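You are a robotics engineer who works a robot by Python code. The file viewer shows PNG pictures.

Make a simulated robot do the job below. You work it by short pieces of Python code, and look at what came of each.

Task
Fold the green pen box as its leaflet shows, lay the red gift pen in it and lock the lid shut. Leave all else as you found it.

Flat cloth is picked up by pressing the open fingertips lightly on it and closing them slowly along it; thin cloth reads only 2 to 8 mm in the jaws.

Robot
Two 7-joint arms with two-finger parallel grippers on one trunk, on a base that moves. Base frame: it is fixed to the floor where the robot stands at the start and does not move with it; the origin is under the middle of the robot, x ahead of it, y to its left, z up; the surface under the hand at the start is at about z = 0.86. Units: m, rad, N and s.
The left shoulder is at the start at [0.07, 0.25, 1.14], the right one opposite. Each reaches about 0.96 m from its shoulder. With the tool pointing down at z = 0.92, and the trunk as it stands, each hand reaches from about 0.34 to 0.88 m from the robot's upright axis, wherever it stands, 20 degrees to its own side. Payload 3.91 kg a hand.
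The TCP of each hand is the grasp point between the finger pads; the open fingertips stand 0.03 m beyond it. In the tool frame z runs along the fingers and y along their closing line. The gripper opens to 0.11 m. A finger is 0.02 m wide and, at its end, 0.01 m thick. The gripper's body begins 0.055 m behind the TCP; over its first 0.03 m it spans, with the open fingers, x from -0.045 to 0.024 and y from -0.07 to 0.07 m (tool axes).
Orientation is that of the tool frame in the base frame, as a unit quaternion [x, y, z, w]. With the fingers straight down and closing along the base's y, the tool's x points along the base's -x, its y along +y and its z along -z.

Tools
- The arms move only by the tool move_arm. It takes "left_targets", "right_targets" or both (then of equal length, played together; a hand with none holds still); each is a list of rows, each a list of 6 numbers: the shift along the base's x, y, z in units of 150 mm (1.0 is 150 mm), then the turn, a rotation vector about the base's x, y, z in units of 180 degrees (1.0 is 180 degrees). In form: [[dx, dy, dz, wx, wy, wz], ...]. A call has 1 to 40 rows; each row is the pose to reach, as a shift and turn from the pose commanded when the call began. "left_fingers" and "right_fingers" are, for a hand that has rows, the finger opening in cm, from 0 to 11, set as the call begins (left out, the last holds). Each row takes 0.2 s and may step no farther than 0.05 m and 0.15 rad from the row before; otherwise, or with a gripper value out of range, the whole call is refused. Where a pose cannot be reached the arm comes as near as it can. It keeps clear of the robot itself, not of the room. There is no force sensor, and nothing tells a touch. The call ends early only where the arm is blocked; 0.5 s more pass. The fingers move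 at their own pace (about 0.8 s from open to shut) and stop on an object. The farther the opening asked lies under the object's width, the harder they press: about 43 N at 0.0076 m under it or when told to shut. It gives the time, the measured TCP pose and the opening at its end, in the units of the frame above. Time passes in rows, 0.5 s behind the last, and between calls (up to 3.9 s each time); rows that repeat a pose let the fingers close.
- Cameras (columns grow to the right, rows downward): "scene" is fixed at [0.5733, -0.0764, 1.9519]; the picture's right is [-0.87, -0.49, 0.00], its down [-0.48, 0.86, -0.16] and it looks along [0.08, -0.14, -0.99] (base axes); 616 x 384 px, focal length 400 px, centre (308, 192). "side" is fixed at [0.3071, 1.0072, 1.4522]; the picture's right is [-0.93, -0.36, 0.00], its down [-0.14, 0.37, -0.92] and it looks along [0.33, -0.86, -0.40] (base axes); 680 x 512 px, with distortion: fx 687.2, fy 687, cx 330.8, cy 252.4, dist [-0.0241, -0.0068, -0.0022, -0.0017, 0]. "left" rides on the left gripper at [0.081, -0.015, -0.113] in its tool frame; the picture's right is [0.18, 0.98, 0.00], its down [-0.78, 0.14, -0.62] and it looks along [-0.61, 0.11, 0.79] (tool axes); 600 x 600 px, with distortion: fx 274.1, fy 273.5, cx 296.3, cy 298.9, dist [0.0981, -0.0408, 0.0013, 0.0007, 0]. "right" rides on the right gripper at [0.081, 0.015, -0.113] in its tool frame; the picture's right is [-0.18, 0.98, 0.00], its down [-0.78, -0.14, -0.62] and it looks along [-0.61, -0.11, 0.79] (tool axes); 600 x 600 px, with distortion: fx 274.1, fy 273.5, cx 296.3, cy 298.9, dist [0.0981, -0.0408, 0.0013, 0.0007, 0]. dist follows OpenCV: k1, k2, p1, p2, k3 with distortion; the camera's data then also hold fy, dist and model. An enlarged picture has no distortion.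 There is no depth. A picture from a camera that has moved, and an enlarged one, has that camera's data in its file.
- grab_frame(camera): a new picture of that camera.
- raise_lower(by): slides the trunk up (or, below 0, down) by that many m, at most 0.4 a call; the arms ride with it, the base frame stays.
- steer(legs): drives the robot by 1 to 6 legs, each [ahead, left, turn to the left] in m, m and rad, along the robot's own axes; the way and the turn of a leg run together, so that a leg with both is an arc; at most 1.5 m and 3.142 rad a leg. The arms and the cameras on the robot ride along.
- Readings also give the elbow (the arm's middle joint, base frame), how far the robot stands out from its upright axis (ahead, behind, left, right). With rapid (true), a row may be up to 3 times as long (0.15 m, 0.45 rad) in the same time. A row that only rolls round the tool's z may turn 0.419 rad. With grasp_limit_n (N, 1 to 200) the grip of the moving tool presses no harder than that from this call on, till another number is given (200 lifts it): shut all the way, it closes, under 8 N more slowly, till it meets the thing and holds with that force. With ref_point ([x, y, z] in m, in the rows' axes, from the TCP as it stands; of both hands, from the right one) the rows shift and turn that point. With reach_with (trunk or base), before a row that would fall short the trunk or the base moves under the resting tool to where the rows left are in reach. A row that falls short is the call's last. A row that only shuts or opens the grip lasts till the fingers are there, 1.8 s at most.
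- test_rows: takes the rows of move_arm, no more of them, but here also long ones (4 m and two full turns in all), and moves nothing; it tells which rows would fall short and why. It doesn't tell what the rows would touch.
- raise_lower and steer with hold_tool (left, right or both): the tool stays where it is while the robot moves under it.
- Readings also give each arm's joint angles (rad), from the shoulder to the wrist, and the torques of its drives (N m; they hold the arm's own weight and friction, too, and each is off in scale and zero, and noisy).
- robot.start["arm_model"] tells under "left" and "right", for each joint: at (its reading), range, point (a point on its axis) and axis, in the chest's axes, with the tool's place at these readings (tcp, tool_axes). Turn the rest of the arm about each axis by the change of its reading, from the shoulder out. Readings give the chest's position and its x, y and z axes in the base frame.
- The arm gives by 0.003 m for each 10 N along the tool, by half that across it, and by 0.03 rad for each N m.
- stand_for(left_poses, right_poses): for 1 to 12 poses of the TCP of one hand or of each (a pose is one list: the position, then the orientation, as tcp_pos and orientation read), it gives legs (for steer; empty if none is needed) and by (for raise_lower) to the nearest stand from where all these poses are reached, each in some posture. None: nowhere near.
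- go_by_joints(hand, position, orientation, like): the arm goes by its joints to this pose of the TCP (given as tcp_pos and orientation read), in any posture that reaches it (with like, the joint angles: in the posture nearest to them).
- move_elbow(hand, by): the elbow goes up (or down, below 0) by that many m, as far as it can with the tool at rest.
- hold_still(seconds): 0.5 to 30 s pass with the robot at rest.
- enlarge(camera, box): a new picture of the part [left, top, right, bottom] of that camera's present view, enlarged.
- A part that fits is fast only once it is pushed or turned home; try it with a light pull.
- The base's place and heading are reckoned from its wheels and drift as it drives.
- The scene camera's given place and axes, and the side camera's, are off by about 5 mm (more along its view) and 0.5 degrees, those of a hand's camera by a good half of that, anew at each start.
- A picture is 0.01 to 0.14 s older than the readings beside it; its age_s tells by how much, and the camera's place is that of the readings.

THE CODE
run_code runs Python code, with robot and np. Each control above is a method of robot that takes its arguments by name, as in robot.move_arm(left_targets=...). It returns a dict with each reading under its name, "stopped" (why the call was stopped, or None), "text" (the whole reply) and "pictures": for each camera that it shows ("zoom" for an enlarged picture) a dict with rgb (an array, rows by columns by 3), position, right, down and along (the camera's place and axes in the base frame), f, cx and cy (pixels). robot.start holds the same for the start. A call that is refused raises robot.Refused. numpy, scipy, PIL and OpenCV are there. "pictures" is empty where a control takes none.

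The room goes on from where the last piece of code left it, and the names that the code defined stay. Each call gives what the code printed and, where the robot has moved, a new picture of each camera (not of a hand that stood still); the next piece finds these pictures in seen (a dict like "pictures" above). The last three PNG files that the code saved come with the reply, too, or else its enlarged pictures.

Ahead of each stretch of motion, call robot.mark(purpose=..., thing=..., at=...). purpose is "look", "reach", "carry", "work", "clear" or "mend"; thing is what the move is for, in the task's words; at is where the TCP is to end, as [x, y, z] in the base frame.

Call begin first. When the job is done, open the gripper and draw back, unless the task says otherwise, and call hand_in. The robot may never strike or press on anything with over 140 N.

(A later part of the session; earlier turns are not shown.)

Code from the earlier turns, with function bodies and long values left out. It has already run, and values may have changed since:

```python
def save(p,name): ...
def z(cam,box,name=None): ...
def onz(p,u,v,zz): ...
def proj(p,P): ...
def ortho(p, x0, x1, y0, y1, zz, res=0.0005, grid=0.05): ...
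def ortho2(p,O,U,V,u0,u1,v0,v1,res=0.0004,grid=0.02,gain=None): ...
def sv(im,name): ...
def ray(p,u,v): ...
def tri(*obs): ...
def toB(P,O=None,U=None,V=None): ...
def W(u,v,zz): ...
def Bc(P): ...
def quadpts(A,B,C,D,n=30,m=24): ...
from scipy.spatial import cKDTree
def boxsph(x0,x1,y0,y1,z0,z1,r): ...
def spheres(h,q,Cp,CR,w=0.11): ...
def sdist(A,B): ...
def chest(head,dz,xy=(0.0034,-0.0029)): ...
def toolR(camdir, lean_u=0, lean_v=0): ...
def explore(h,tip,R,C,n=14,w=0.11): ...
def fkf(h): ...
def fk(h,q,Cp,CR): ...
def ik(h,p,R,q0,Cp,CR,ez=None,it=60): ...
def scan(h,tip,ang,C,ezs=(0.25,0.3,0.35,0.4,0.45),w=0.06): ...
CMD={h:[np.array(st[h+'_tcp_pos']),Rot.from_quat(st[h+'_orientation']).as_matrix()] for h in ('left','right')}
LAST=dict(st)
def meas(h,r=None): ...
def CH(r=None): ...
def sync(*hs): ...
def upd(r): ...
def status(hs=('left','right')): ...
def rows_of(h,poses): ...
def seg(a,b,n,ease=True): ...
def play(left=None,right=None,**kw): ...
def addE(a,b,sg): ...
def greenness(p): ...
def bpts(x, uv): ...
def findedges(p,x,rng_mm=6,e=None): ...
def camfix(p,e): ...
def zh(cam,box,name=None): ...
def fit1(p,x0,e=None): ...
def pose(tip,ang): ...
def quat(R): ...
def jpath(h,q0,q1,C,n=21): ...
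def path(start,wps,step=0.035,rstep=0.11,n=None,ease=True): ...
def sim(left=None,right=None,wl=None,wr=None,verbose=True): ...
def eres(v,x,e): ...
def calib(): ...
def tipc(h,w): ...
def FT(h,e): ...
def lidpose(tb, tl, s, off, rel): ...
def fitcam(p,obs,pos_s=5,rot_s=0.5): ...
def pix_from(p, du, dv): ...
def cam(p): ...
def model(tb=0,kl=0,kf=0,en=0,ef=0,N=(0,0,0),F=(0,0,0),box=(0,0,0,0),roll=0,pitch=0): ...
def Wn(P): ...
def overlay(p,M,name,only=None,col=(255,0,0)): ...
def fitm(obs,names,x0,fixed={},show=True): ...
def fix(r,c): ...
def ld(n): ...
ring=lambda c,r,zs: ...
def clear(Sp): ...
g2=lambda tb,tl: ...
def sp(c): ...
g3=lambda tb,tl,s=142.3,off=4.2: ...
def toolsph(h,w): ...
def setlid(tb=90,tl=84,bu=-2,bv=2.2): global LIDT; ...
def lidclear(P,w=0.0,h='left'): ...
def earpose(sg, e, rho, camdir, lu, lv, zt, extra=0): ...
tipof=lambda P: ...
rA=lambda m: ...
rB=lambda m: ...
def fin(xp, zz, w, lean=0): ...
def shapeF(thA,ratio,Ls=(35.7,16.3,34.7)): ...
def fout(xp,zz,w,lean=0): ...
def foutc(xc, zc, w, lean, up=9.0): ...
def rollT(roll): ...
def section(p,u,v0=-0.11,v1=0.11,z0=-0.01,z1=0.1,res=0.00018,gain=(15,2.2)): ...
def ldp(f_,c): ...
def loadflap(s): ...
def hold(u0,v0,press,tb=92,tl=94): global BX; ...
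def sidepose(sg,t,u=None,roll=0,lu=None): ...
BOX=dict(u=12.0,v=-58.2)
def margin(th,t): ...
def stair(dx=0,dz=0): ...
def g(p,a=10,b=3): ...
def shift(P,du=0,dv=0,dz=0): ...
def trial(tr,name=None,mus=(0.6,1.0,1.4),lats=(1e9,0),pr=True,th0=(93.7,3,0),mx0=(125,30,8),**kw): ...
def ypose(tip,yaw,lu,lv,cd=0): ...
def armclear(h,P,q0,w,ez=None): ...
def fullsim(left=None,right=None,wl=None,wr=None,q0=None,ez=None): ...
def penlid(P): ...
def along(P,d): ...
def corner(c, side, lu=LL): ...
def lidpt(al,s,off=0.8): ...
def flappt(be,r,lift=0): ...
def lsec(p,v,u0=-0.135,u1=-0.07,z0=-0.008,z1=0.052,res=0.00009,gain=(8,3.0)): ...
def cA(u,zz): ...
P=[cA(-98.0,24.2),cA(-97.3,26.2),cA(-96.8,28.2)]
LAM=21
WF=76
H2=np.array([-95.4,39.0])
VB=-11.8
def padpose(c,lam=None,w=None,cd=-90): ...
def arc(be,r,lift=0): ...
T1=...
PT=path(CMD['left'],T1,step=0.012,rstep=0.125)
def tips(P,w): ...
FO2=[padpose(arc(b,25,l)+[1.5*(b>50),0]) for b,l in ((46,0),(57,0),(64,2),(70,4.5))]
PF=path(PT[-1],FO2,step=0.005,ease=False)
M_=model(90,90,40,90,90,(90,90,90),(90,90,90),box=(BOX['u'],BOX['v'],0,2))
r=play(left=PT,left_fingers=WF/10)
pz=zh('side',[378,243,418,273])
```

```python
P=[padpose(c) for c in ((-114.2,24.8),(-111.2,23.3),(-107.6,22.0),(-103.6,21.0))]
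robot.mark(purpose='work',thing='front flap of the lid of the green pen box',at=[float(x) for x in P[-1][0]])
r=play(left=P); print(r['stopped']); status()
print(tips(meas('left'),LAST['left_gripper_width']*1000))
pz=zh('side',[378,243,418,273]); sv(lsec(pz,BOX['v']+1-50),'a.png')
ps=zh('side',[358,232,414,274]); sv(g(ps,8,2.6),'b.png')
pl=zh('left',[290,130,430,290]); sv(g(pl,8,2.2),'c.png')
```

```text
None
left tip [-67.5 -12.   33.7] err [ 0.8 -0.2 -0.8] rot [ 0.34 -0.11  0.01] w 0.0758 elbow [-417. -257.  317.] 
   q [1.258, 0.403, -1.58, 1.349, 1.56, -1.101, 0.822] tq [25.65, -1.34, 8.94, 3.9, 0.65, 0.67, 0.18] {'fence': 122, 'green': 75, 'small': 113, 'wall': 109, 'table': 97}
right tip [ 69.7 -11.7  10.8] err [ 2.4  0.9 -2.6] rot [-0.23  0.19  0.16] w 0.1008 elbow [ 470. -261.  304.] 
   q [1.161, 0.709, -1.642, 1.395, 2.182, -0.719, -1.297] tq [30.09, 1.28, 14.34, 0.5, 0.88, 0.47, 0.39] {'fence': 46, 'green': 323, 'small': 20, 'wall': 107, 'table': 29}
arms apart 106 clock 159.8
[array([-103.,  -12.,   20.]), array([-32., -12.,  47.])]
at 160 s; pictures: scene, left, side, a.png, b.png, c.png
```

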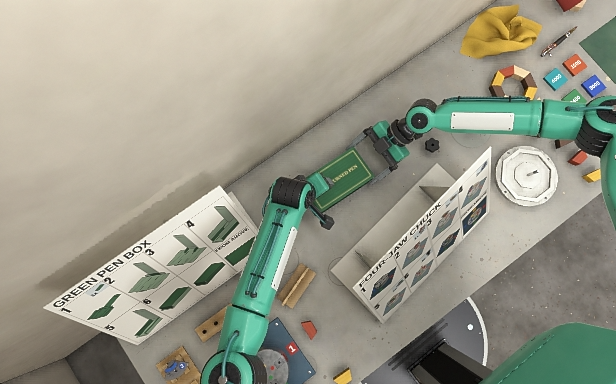

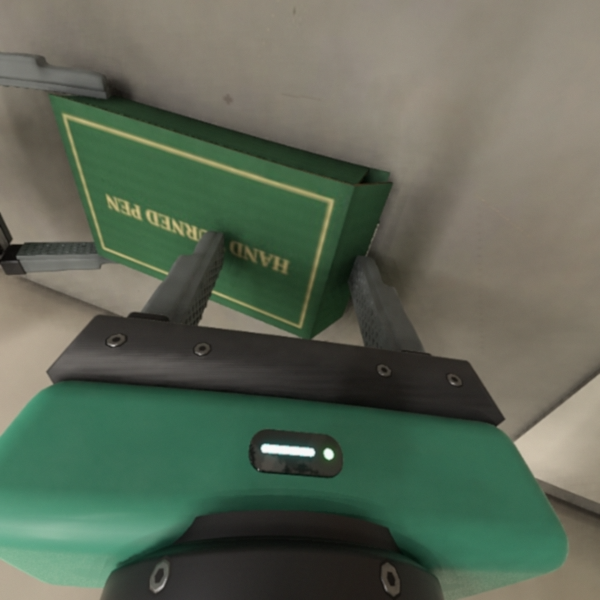

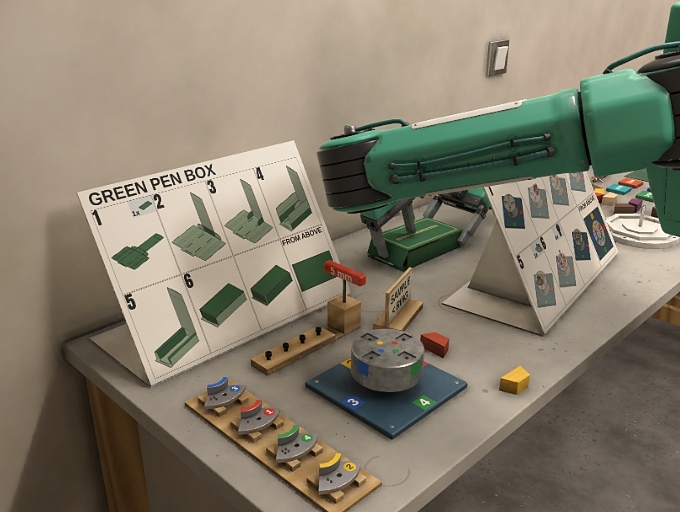

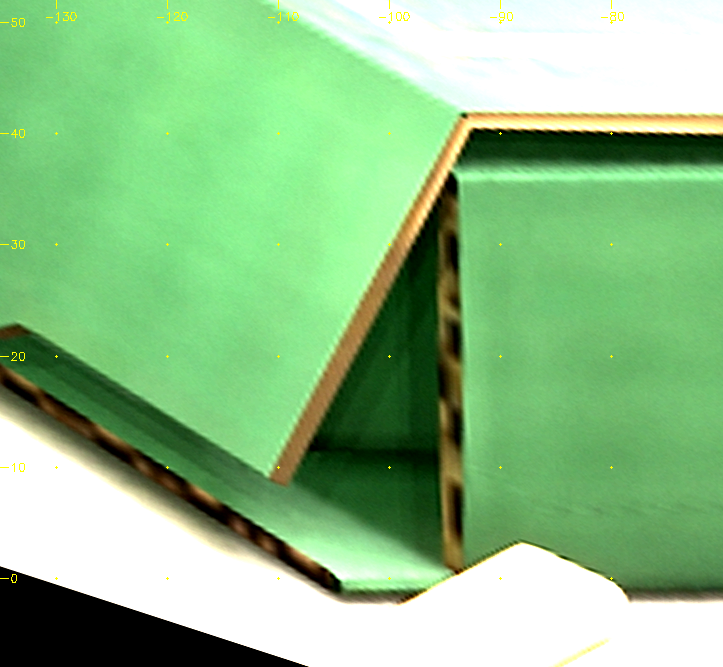

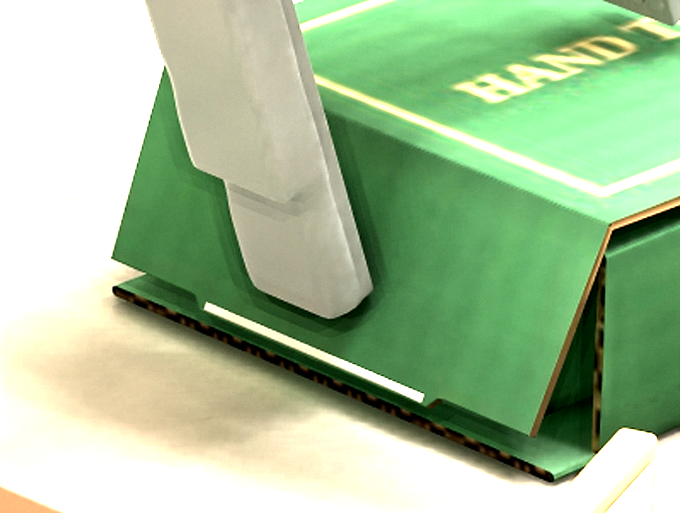

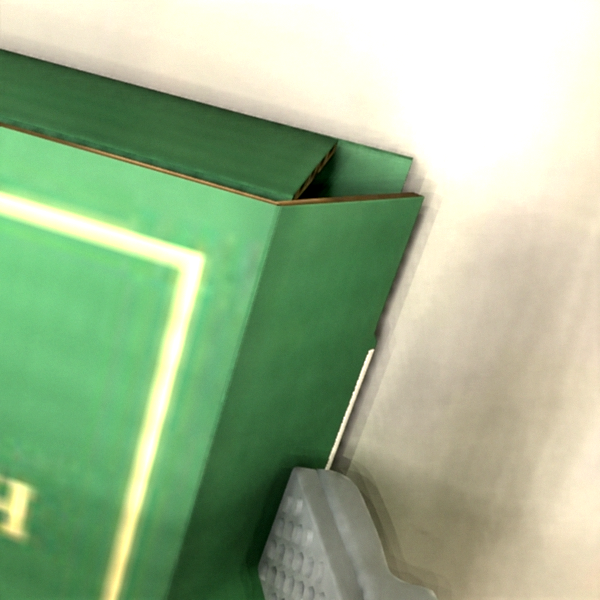

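```python
P=[padpose(c) for c in ((-101.4,20.3),(-99.2,19.7),(-97.2,19.4))]
r=play(left=P); print(r['stopped']); status()
print([t for t in tips(meas('left'),LAST['left_gripper_width']*1000)])
pz=zh('side',[378,243,418,273]); sv(lsec(pz,BOX['v']+1-50),'a.png')
ps=zh('side',[358,232,414,274]); sv(g(ps,8,2.6),'b.png')
pl=zh('left',[290,130,430,290]); sv(g(pl,8,2.2),'c.png')
```

```text
None
left tip [-61.9 -11.1  32.7] err [-0.   0.7 -0.2] rot [ 0.34 -0.11  0.01] w 0.0758 elbow [-414. -256.  317.] 
   q [1.257, 0.391, -1.581, 1.342, 1.555, -1.101, 0.827] tq [26.28, -2.63, 9.48, 3.64, 0.78, 0.9, 0.14] {'fence': 119, 'green': 79, 'small': 113, 'wall': 109, 'table': 96}
right tip [ 69.8 -11.4  10.9] err [ 2.4  1.2 -2.5] rot [-0.3   0.2  -0.02] w 0.1008 elbow [ 468. -263.  308.] 
   q [1.161, 0.709, -1.644, 1.395, 2.182, -0.719, -1.297] tq [29.18, 1.47, 14.52, 1.33, 0.95, 0.56, 0.42] {'fence': 46, 'green': 324, 'small': 19, 'wall': 108, 'table': 28}
arms apart 102 clock 160.7
[array([-97., -11.,  19.]), array([-26., -11.,  46.])]
at 161 s; pictures: scene, left, side, a.png, b.png, c.png
```

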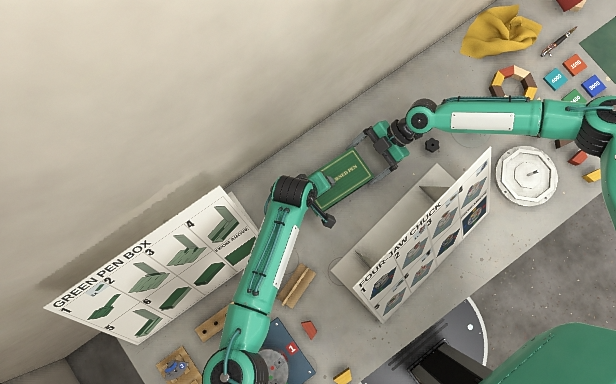

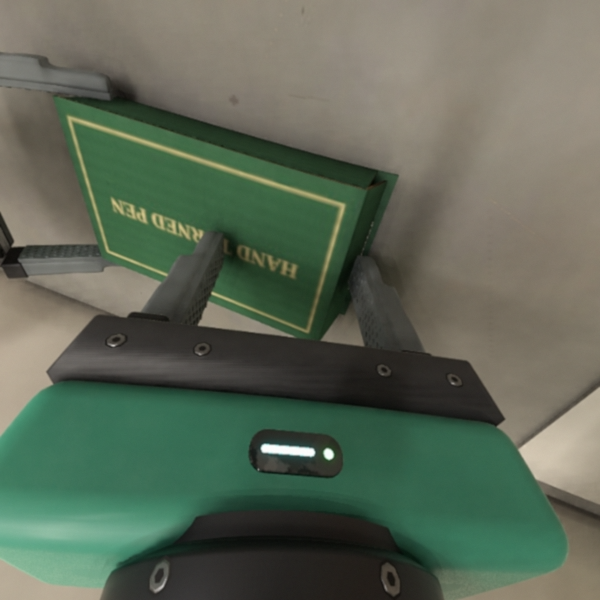

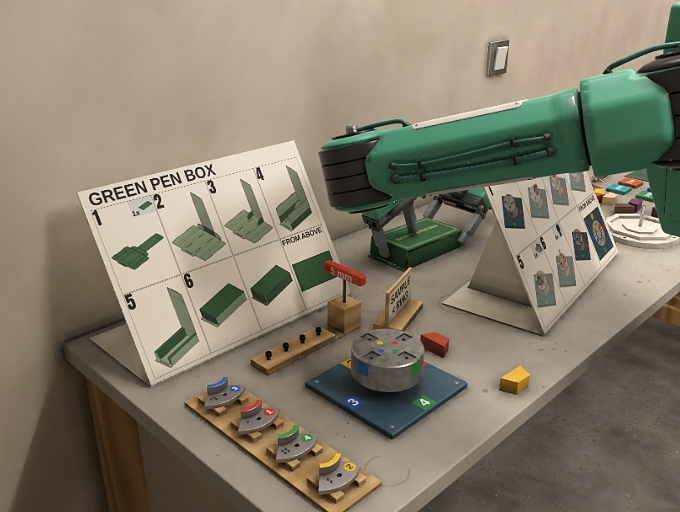

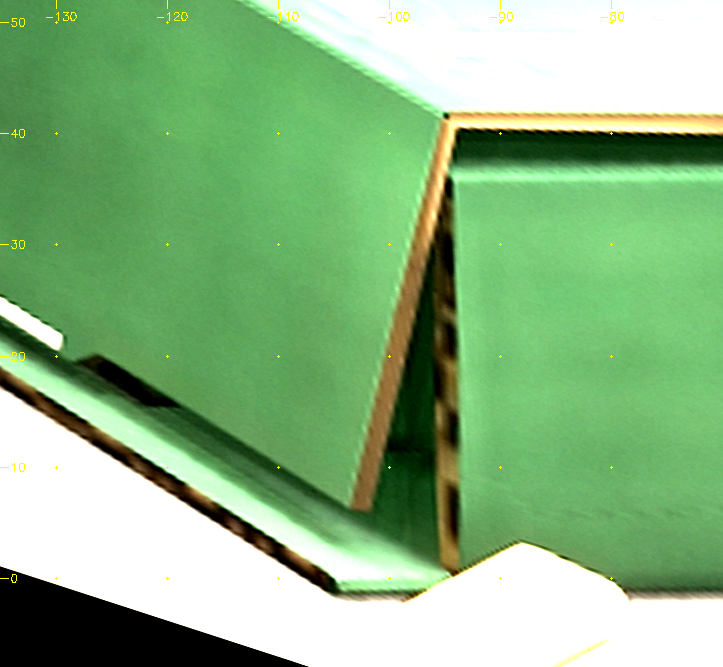

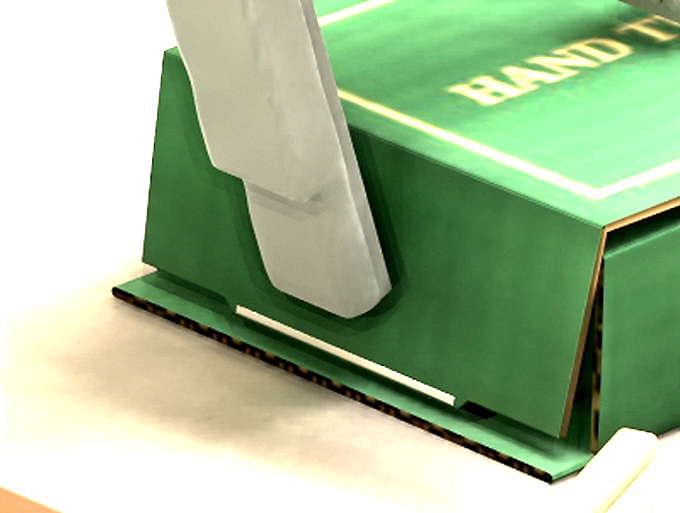

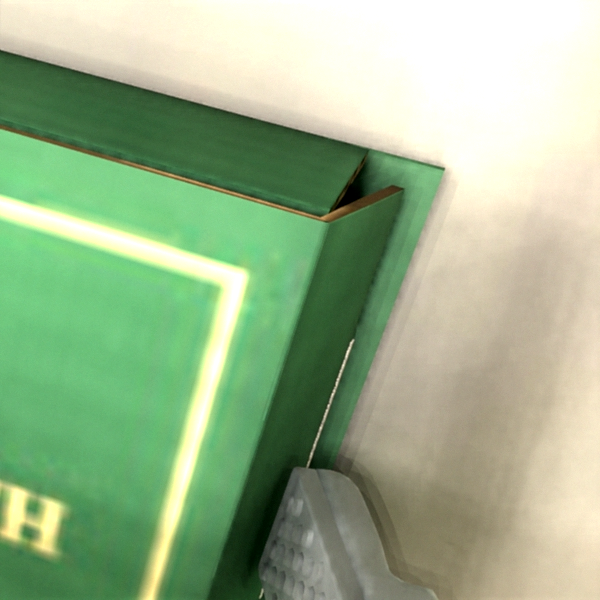

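```python
P=[padpose(c) for c in ((-95.6,19.1),(-94.2,18.6))]
r=play(left=P); print(r['stopped']); status()
print([t for t in tips(meas('left'),LAST['left_gripper_width']*1000)])
pz=zh('side',[378,243,418,273]); sv(lsec(pz,BOX['v']+1-50),'a.png')
ps=zh('side',[372,245,412,275]); sv(g(ps,8,3),'b.png')
pl=zh('left',[330,160,420,280]); sv(g(pl,8,2.5),'c.png')
```

```text
None
left tip [-59.5 -11.9  32.8] err [-0.6 -0.1  0.7] rot [ 0.45 -0.15 -0.11] w 0.0759 elbow [-413. -255.  315.] 
   q [1.255, 0.384, -1.581, 1.337, 1.553, -1.101, 0.831] tq [26.01, -3.2, 9.65, 3.8, 0.81, 0.93, 0.24] {'fence': 118, 'green': 82, 'small': 113, 'wall': 109, 'table': 95}
right tip [ 69.9 -11.5  11. ] err [ 2.6  1.1 -2.4] rot [-0.22  0.26  0.02] w 0.1008 elbow [ 468. -263.  308.] 
   q [1.161, 0.709, -1.644, 1.395, 2.182, -0.719, -1.295] tq [29.44, 1.2, 14.79, 1.29, 1.09, 0.4, 0.35] {'fence': 46, 'green': 324, 'small': 19, 'wall': 108, 'table': 28}
arms apart 99 clock 161.4
[array([-95., -12.,  19.]), array([-24., -12.,  46.])]
at 161 s; pictures: scene, side, a.png, b.png, c.png
```

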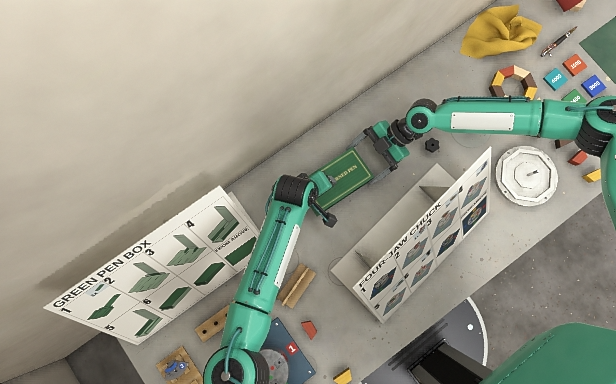

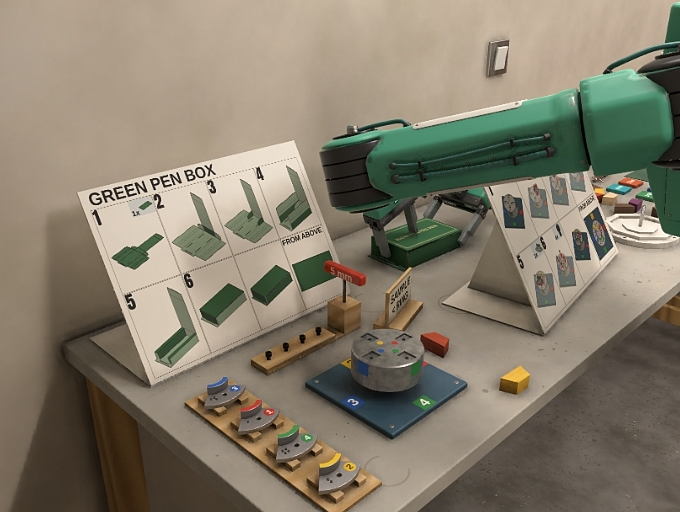

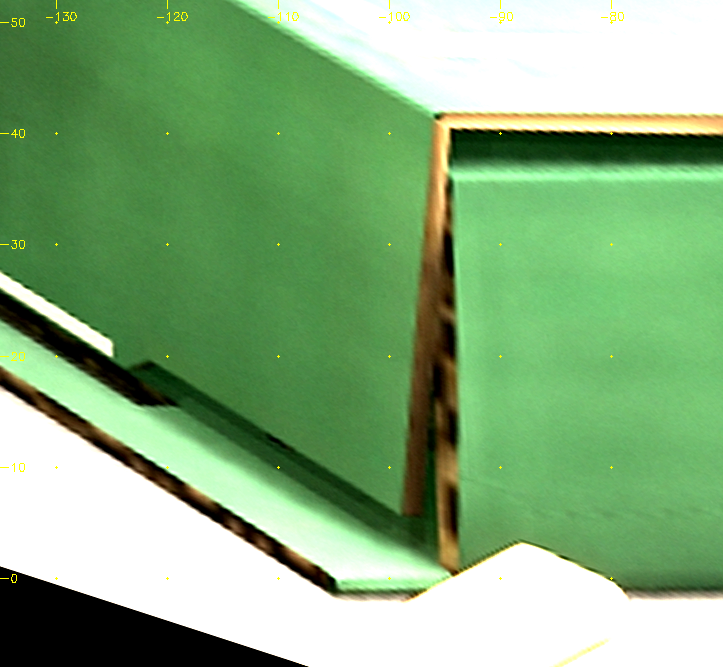

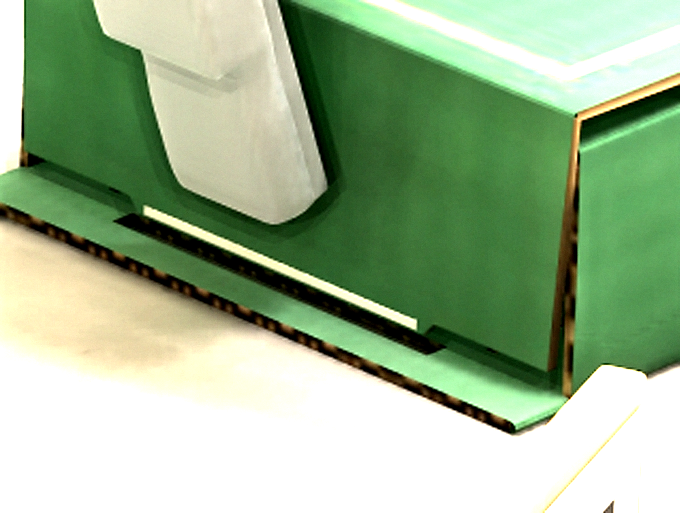

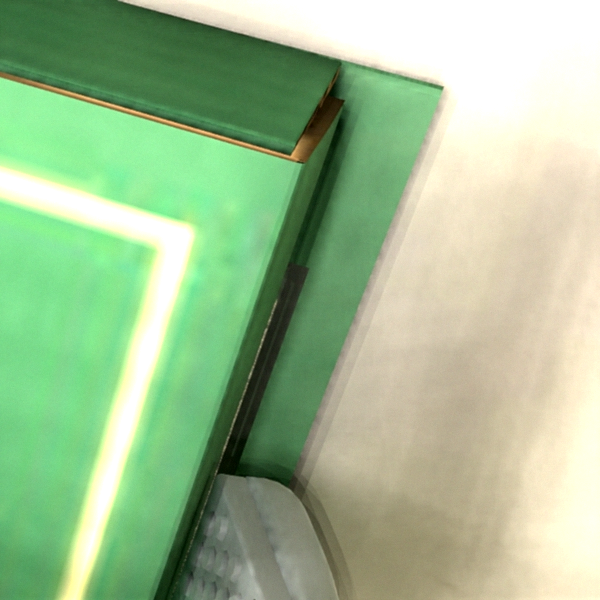

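```python
cs_,cl_=cam(ps),cam(pl)
pts={'slot near front':((428,355),(308,267)),'lip near front':((514,424),(443,87)),'white near':((417,325),(279,297)),'flap near bottom outer':((549,370),(344,102)),'hinge outer':((575,117),(303,163))}
for k,(a,b) in pts.items():
    X,e=tri((cs_,*a),(cl_,*b)); print(k,Bc(X).round(1),e*1000)
for k,a in {'slot near front':(428,355),'slot near rear':(447,347),'slot far front':(112,222),'slot far rear':(132,213),'lip':(514,424)}.items(): print('side',k,Bc(onz(cs_,*a,0.8600)).round(1))
for k,a,zz in (('slot front',(308,267),0),('slot front2',(236,470),0),('lip',(443,87),0),('white',(279,297),4),('white2',(222,470),4),('flap bottom',(344,102),5.3),('slot at flap',(287,264),0)): print('left',k,Bc(onz(cl_,*a,0.86+zz/1000)).round(1))
print(Bc(cl_['position']))
```

```text
slot near front [-96.7 -38.1  -0.6] [0.4 0.4]
lip near front [-103.6  -60.1   -0.9] [0.2 0.2]
white near [-94.8 -34.5   1.9] [0.2 0.2]
flap near bottom outer [-94.2 -57.2   3. ] [0.5 0.5]
hinge outer [-93.8 -59.4  40.3] [0.4 0.4]
side slot near front [-97.6 -39.4   0. ]
side slot near rear [-93.8 -39.4   0. ]
side slot far front [-98.  19.   0.]
side slot far rear [-93.8  19.3   0. ]
side lip [-105.   -61.6    0. ]
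left slot front [-96.9 -38.    0. ]
left slot front2 [-97.1 -10.8   0. ]
left lip [-103.8  -60.1    0. ]
left white [-95.  -35.1   4. ]
left white2 [-95.6 -12.1   4. ]
left flap bottom [-94.6 -57.3   5.3]
left slot at flap [-94.5 -37.7   0. ]
[-99.6478 -91.6391 169.2569]
at 161 s; pictures: none, as the robot has not moved
```

```python
P=[padpose(c) for c in ((-95.6,17.8),(-96.1,16.2),(-96.1,14.0))]
r=play(left=P); print(r['stopped']); status()
print([t for t in tips(meas('left'),LAST['left_gripper_width']*1000)])
pz=zh('side',[378,243,418,273]); sv(lsec(pz,BOX['v']+1-50),'a.png')
ps=zh('side',[372,245,412,275]); sv(g(ps,8,3),'b.png')
pl=zh('left',[330,160,420,280]); sv(g(pl,8,2.5),'c.png')
```

```text
None
left tip [-60.4 -11.7  28. ] err [0.5 0.1 0.5] rot [ 0.31 -0.23 -0.08] w 0.0757 elbow [-414. -255.  314.] 
   q [1.25, 0.386, -1.581, 1.335, 1.55, -1.096, 0.827] tq [25.1, -1.83, 9.03, 3.09, 0.7, 0.74, 0.1] {'fence': 118, 'green': 80, 'small': 111, 'wall': 110, 'table': 92}
right tip [ 69.6 -11.7  10.9] err [ 2.3  1.  -2.5] rot [-0.27  0.35  0.05] w 0.1008 elbow [ 470. -263.  306.] 
   q [1.161, 0.709, -1.642, 1.395, 2.182, -0.721, -1.295] tq [29.73, 1.22, 14.39, 0.85, 0.86, 0.5, 0.39] {'fence': 46, 'green': 323, 'small': 20, 'wall': 108, 'table': 29}
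arms apart 99 clock 162.2
[array([-96., -12.,  15.]), array([-25., -12.,  41.])]
at 162 s; pictures: scene, left, side, a.png, b.png, c.png
```

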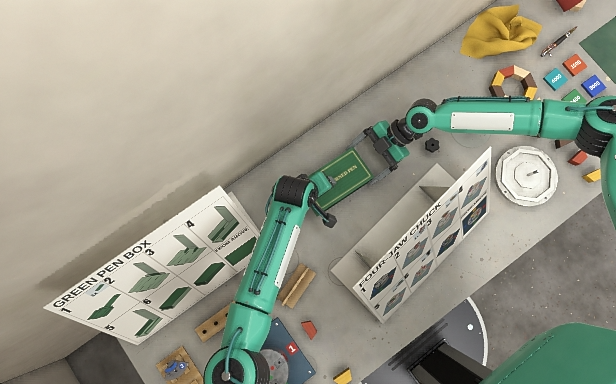

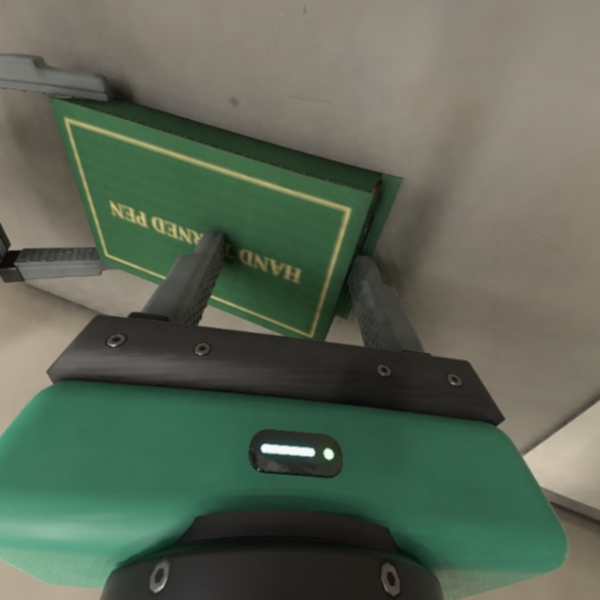

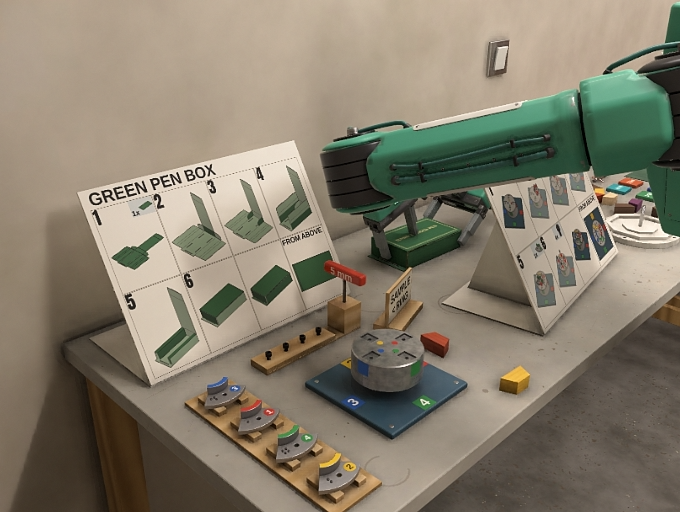

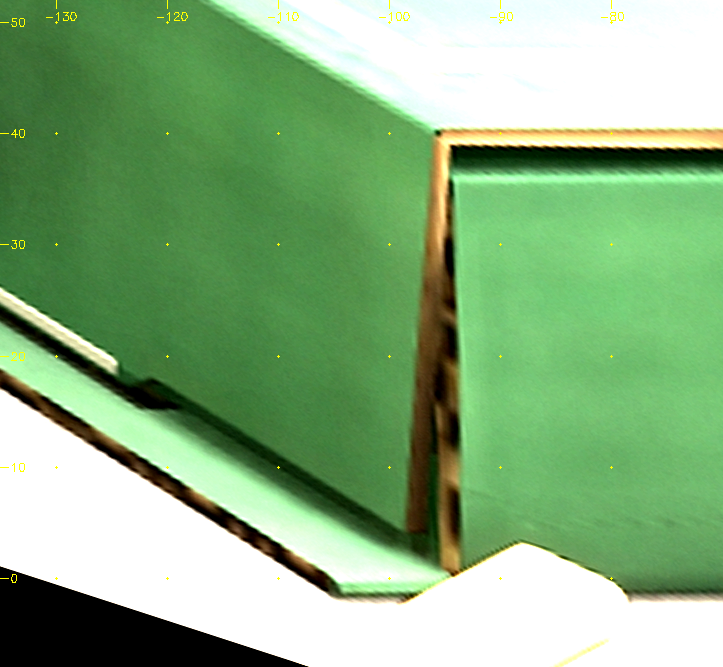

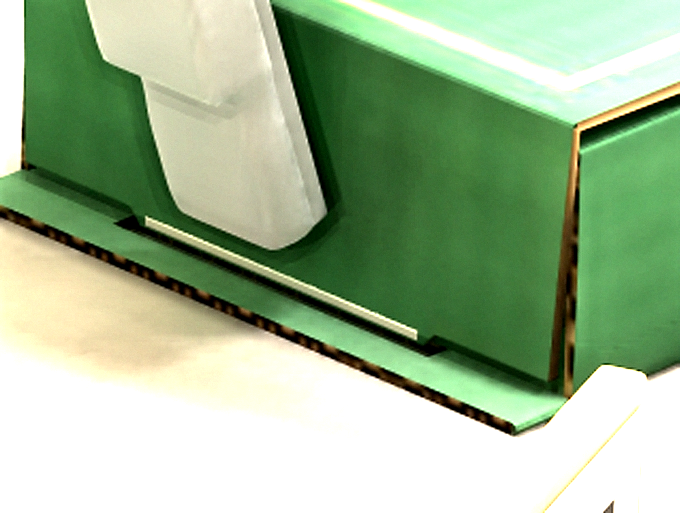

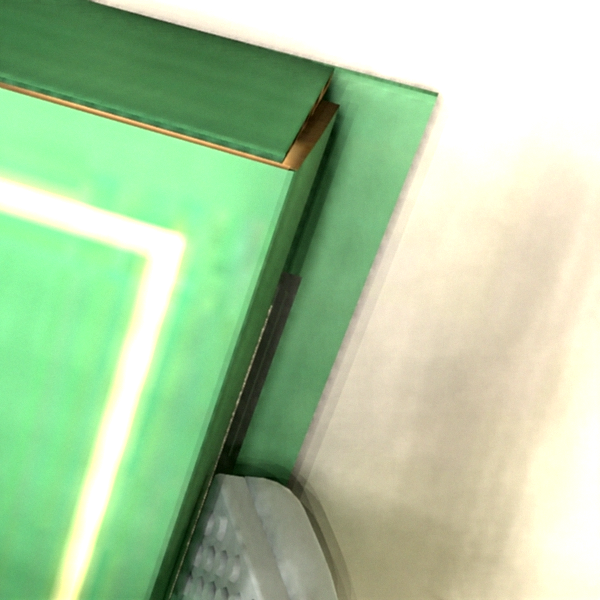

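```python
P=[padpose(c) for c in ((-97.0,14.3),(-97.6,14.3))]
r=play(left=P); print(r['stopped']); status(('left',))
print([t for t in tips(meas('left'),LAST['left_gripper_width']*1000)])
pz=zh('side',[378,243,418,273]); sv(lsec(pz,BOX['v']+1-50),'a.png')
ps=zh('side',[372,245,412,275]); sv(g(ps,8,3),'b.png')
pl=zh('left',[330,160,420,280]); sv(g(pl,8,2.5),'c.png')
```

```text
None
left tip [-61.1 -11.7  28.2] err [1.2 0.  0.4] rot [ 0.21 -0.17  0.14] w 0.0757 elbow [-414. -255.  314.] 
   q [1.248, 0.387, -1.58, 1.333, 1.552, -1.096, 0.822] tq [26.08, -0.47, 9.69, 3.24, 0.64, 0.7, 0.05] {'fence': 119, 'green': 78, 'small': 110, 'wall': 109, 'table': 91}
arms apart 98 clock 162.9
[array([-96., -12.,  15.]), array([-26., -12.,  42.])]
at 163 s; pictures: scene, side, a.png, b.png, c.png
```

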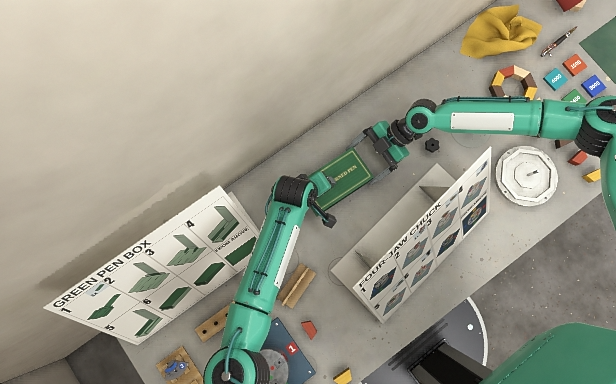

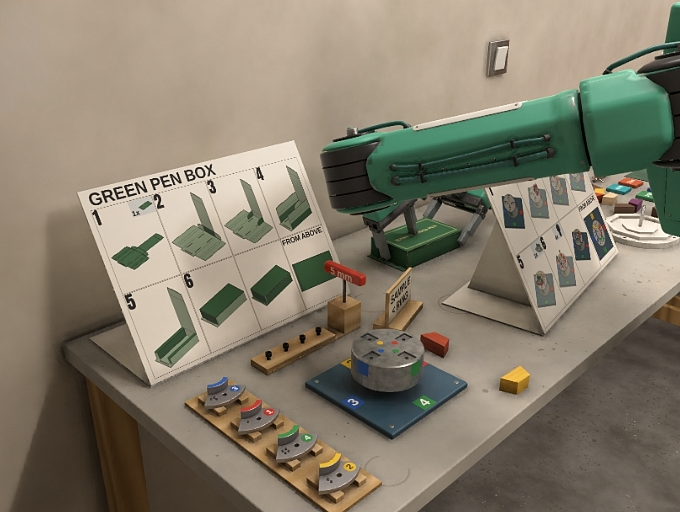

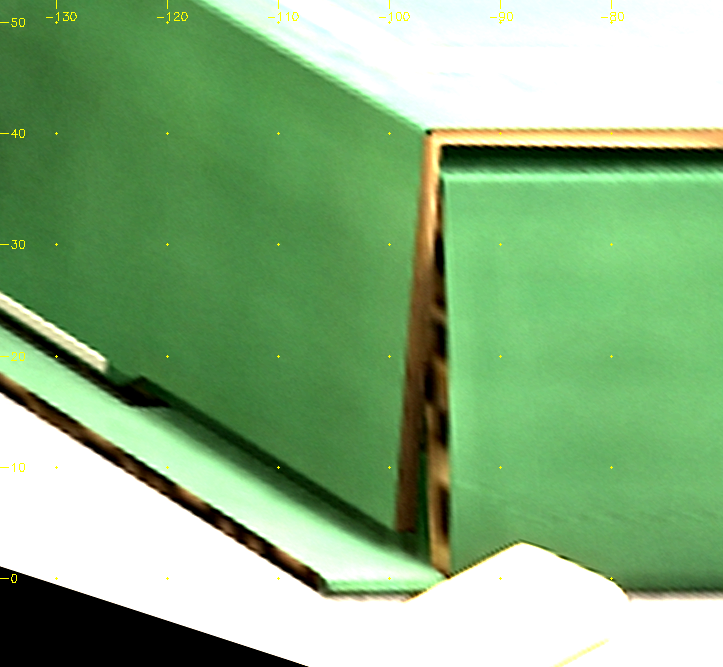

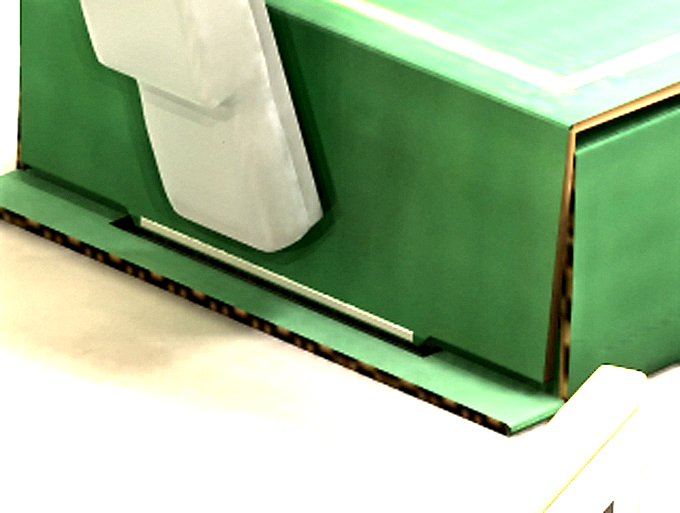

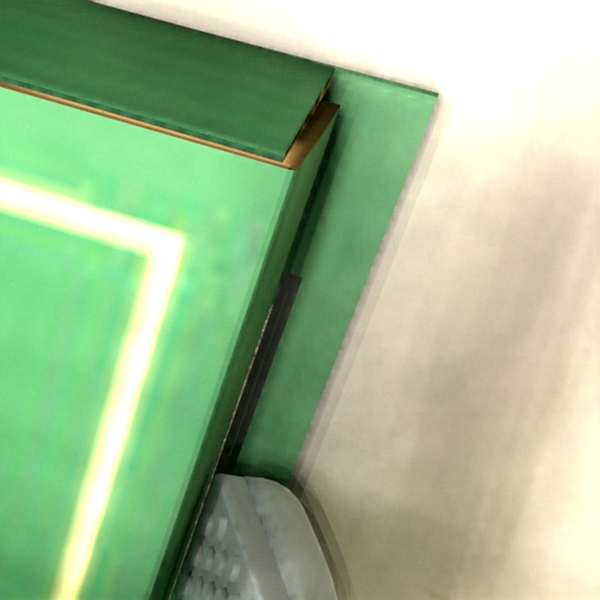

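```python
P=[padpose(c) for c in ((-98.4,14.6),(-98.9,14.6))]
r=play(left=P); print(r['stopped']); status()
print([t for t in tips(meas('left'),LAST['left_gripper_width']*1000)])
pz=zh('side',[378,243,418,273]); sv(lsec(pz,BOX['v']+1-50),'a.png')
ps=zh('side',[372,245,412,275]); sv(g(ps,8,3),'b.png')
pl=zh('left',[330,160,420,280]); sv(g(pl,8,2.5),'c.png')
```

```text
None
left tip [-62.3 -13.3  28.7] err [ 1.2 -1.6  0.5] rot [ 0.1  -0.14  0.15] w 0.0757 elbow [-414. -256.  317.] 
   q [1.248, 0.389, -1.578, 1.337, 1.552, -1.094, 0.822] tq [26.05, -0.36, 9.89, 3.76, 0.54, 0.64, 0.14] {'fence': 119, 'green': 79, 'small': 110, 'wall': 110, 'table': 92}
right tip [ 69.3 -11.5  13. ] err [ 2.1  1.2 -0.5] rot [-0.05  0.18  0.09] w 0.1008 elbow [ 466. -261.  306.] 
   q [1.161, 0.707, -1.642, 1.396, 2.182, -0.717, -1.297] tq [28.68, 2.65, 14.38, 0.31, 0.89, 0.37, 0.36] {'fence': 45, 'green': 322, 'small': 21, 'wall': 108, 'table': 29}
arms apart 98 clock 163.4
[array([-98., -13.,  15.]), array([-27., -13.,  42.])]
at 163 s; pictures: scene, side, a.png, b.png, c.png
```

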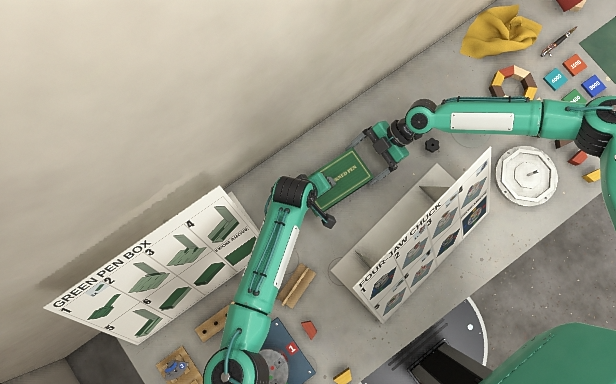

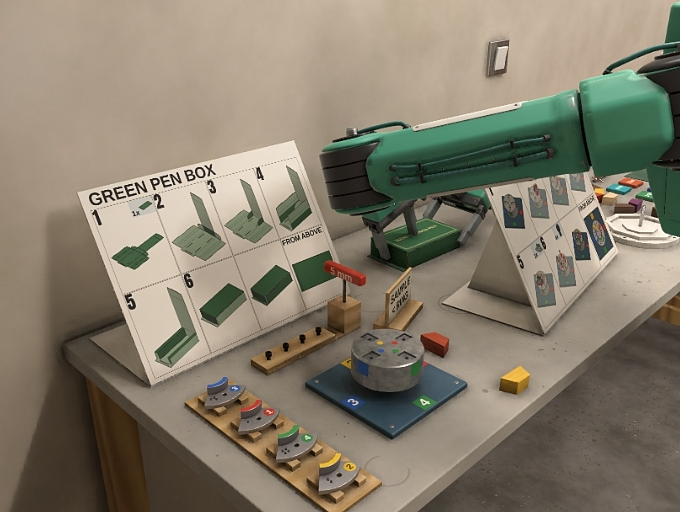

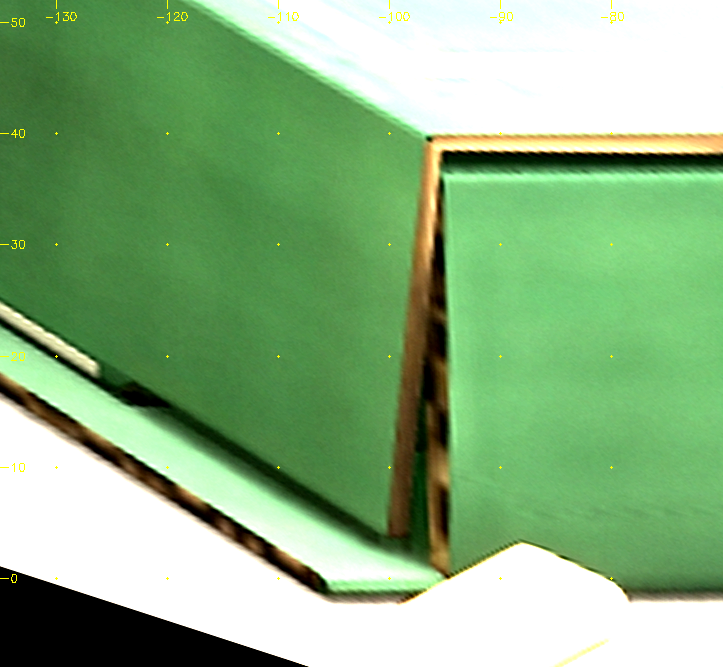

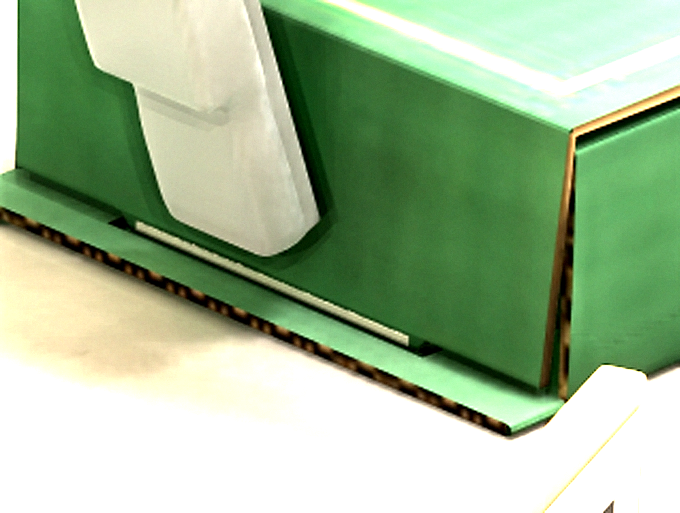

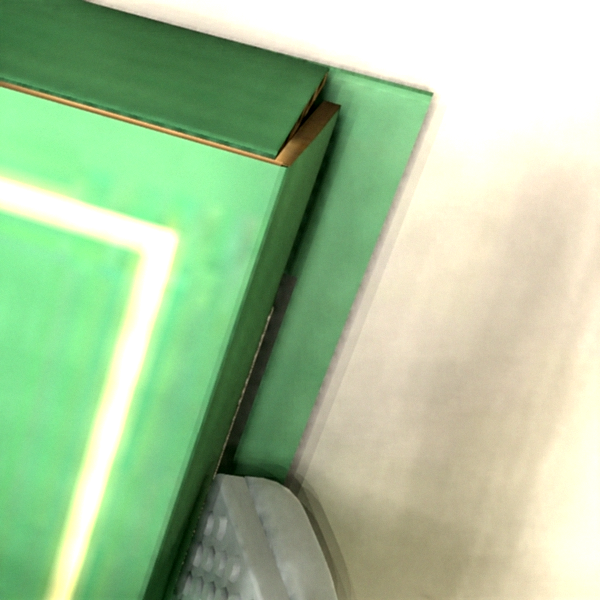

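```python
P=[padpose(c) for c in ((-99.0,12.6),(-99.1,10.6),(-99.2,8.6))]
robot.mark(purpose='work',thing='lid of the green pen box',at=[float(x) for x in P[-1][0]])
r=play(left=P); print(r['stopped']); status()
print([t for t in tips(meas('left'),LAST['left_gripper_width']*1000)])
pz=zh('side',[378,243,418,273]); sv(lsec(pz,BOX['v']+1-50),'a.png')
ps=zh('side',[372,245,412,275]); sv(g(ps,8,3),'b.png')
pl=zh('left',[330,160,420,280]); sv(g(pl,8,2.5),'c.png')
```

```text
None
left tip [-63.9 -12.6  27.2] err [-0.3 -0.8  5. ] rot [-0.25 -0.   -0.24] w 0.0757 elbow [-415. -259.  312.] 
   q [1.241, 0.391, -1.574, 1.333, 1.553, -1.089, 0.81] tq [23.05, 0.44, 7.91, 1.92, -0.11, 0.54, 0.23] {'fence': 119, 'green': 77, 'small': 108, 'wall': 110, 'table': 90}
right tip [ 69.6 -11.6  12.5] err [ 2.4  1.  -1. ] rot [-0.05  0.18  0.09] w 0.1008 elbow [ 469. -263.  304.] 
   q [1.159, 0.707, -1.641, 1.391, 2.185, -0.719, -1.299] tq [29.66, 1.82, 15.16, 0.92, 0.98, 0.15, 0.33] {'fence': 45, 'green': 323, 'small': 20, 'wall': 108, 'table': 29}
arms apart 99 clock 164.2
[array([-99., -12.,  14.]), array([-29., -13.,  41.])]
at 164 s; pictures: scene, side, a.png, b.png, c.png
```

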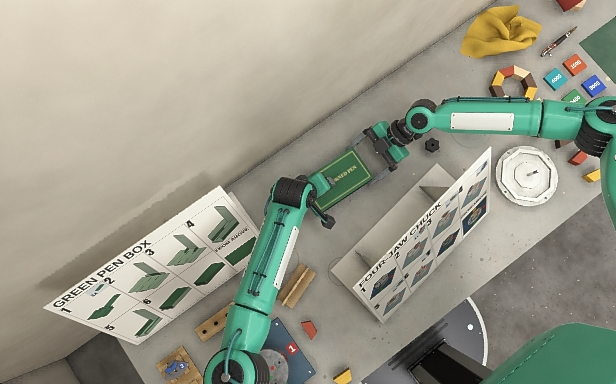

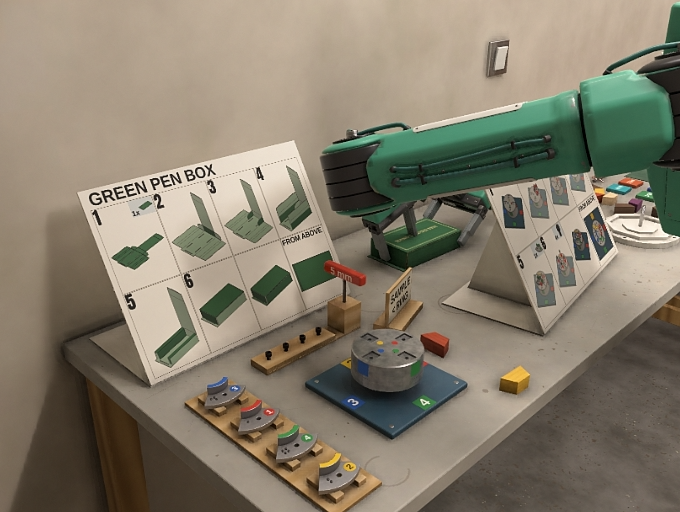

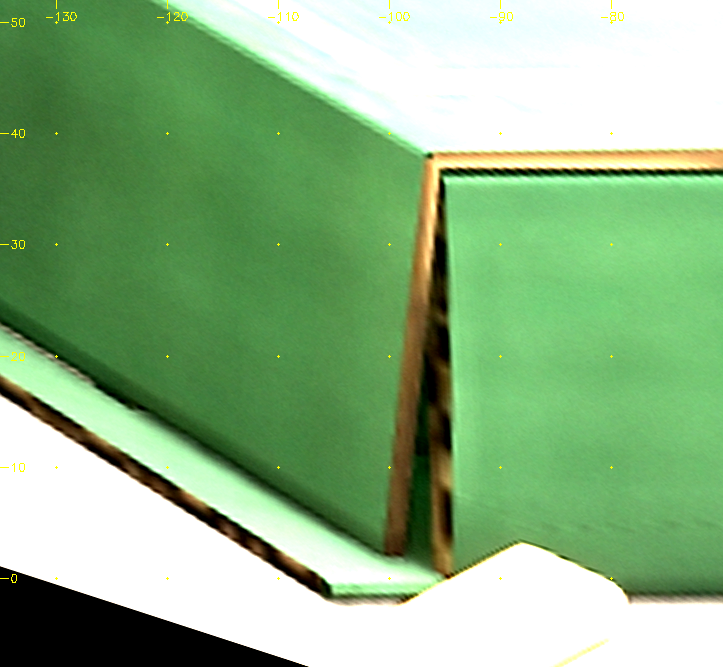

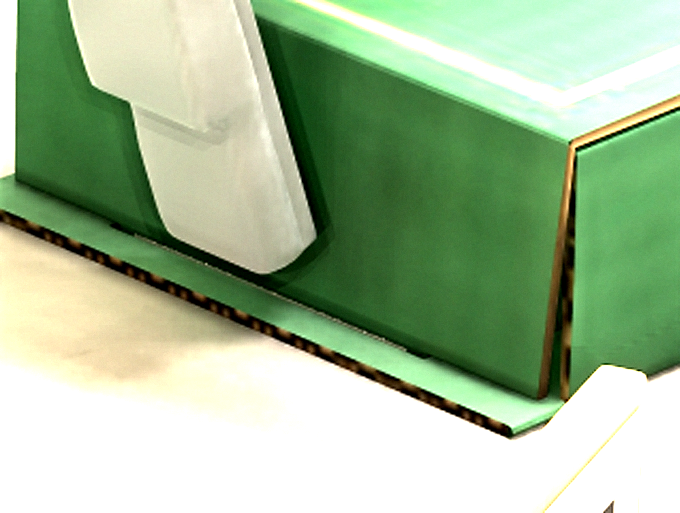

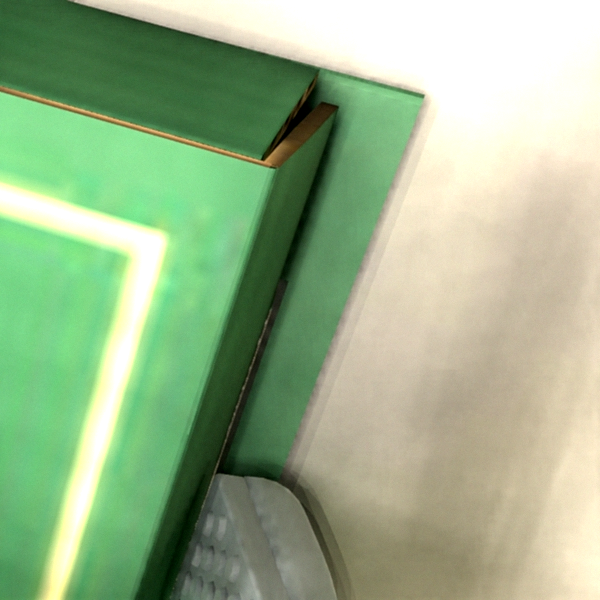

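```python
P=[padpose(c) for c in ((-99.2,12.5),(-99.2,16.0))]
r=play(left=P); print(r['stopped']); status(('left',))
print([t for t in tips(meas('left'),LAST['left_gripper_width']*1000)])
pz=zh('side',[378,243,418,273]); sv(lsec(pz,BOX['v']+1-50),'a.png')
ps=zh('side',[372,245,412,275]); sv(g(ps,8,3),'b.png')
pl=zh('left',[330,160,420,280]); sv(g(pl,8,2.5),'c.png')
```

```text
None
left tip [-62.7 -12.9  29.7] err [ 1.1 -1.2  0.1] rot [-0.03 -0.11  0.12] w 0.0757 elbow [-414. -258.  317.] 
   q [1.258, 0.393, -1.593, 1.34, 1.566, -1.086, 0.822] tq [26.95, -1.19, 9.23, 3.35, 0.41, 0.55, 0.12] {'fence': 119, 'green': 78, 'small': 112, 'wall': 111, 'table': 93}
arms apart 100 clock 165.0
[array([-98., -13.,  16.]), array([-27., -13.,  43.])]
at 165 s; pictures: scene, left, side, a.png, b.png, c.png
```

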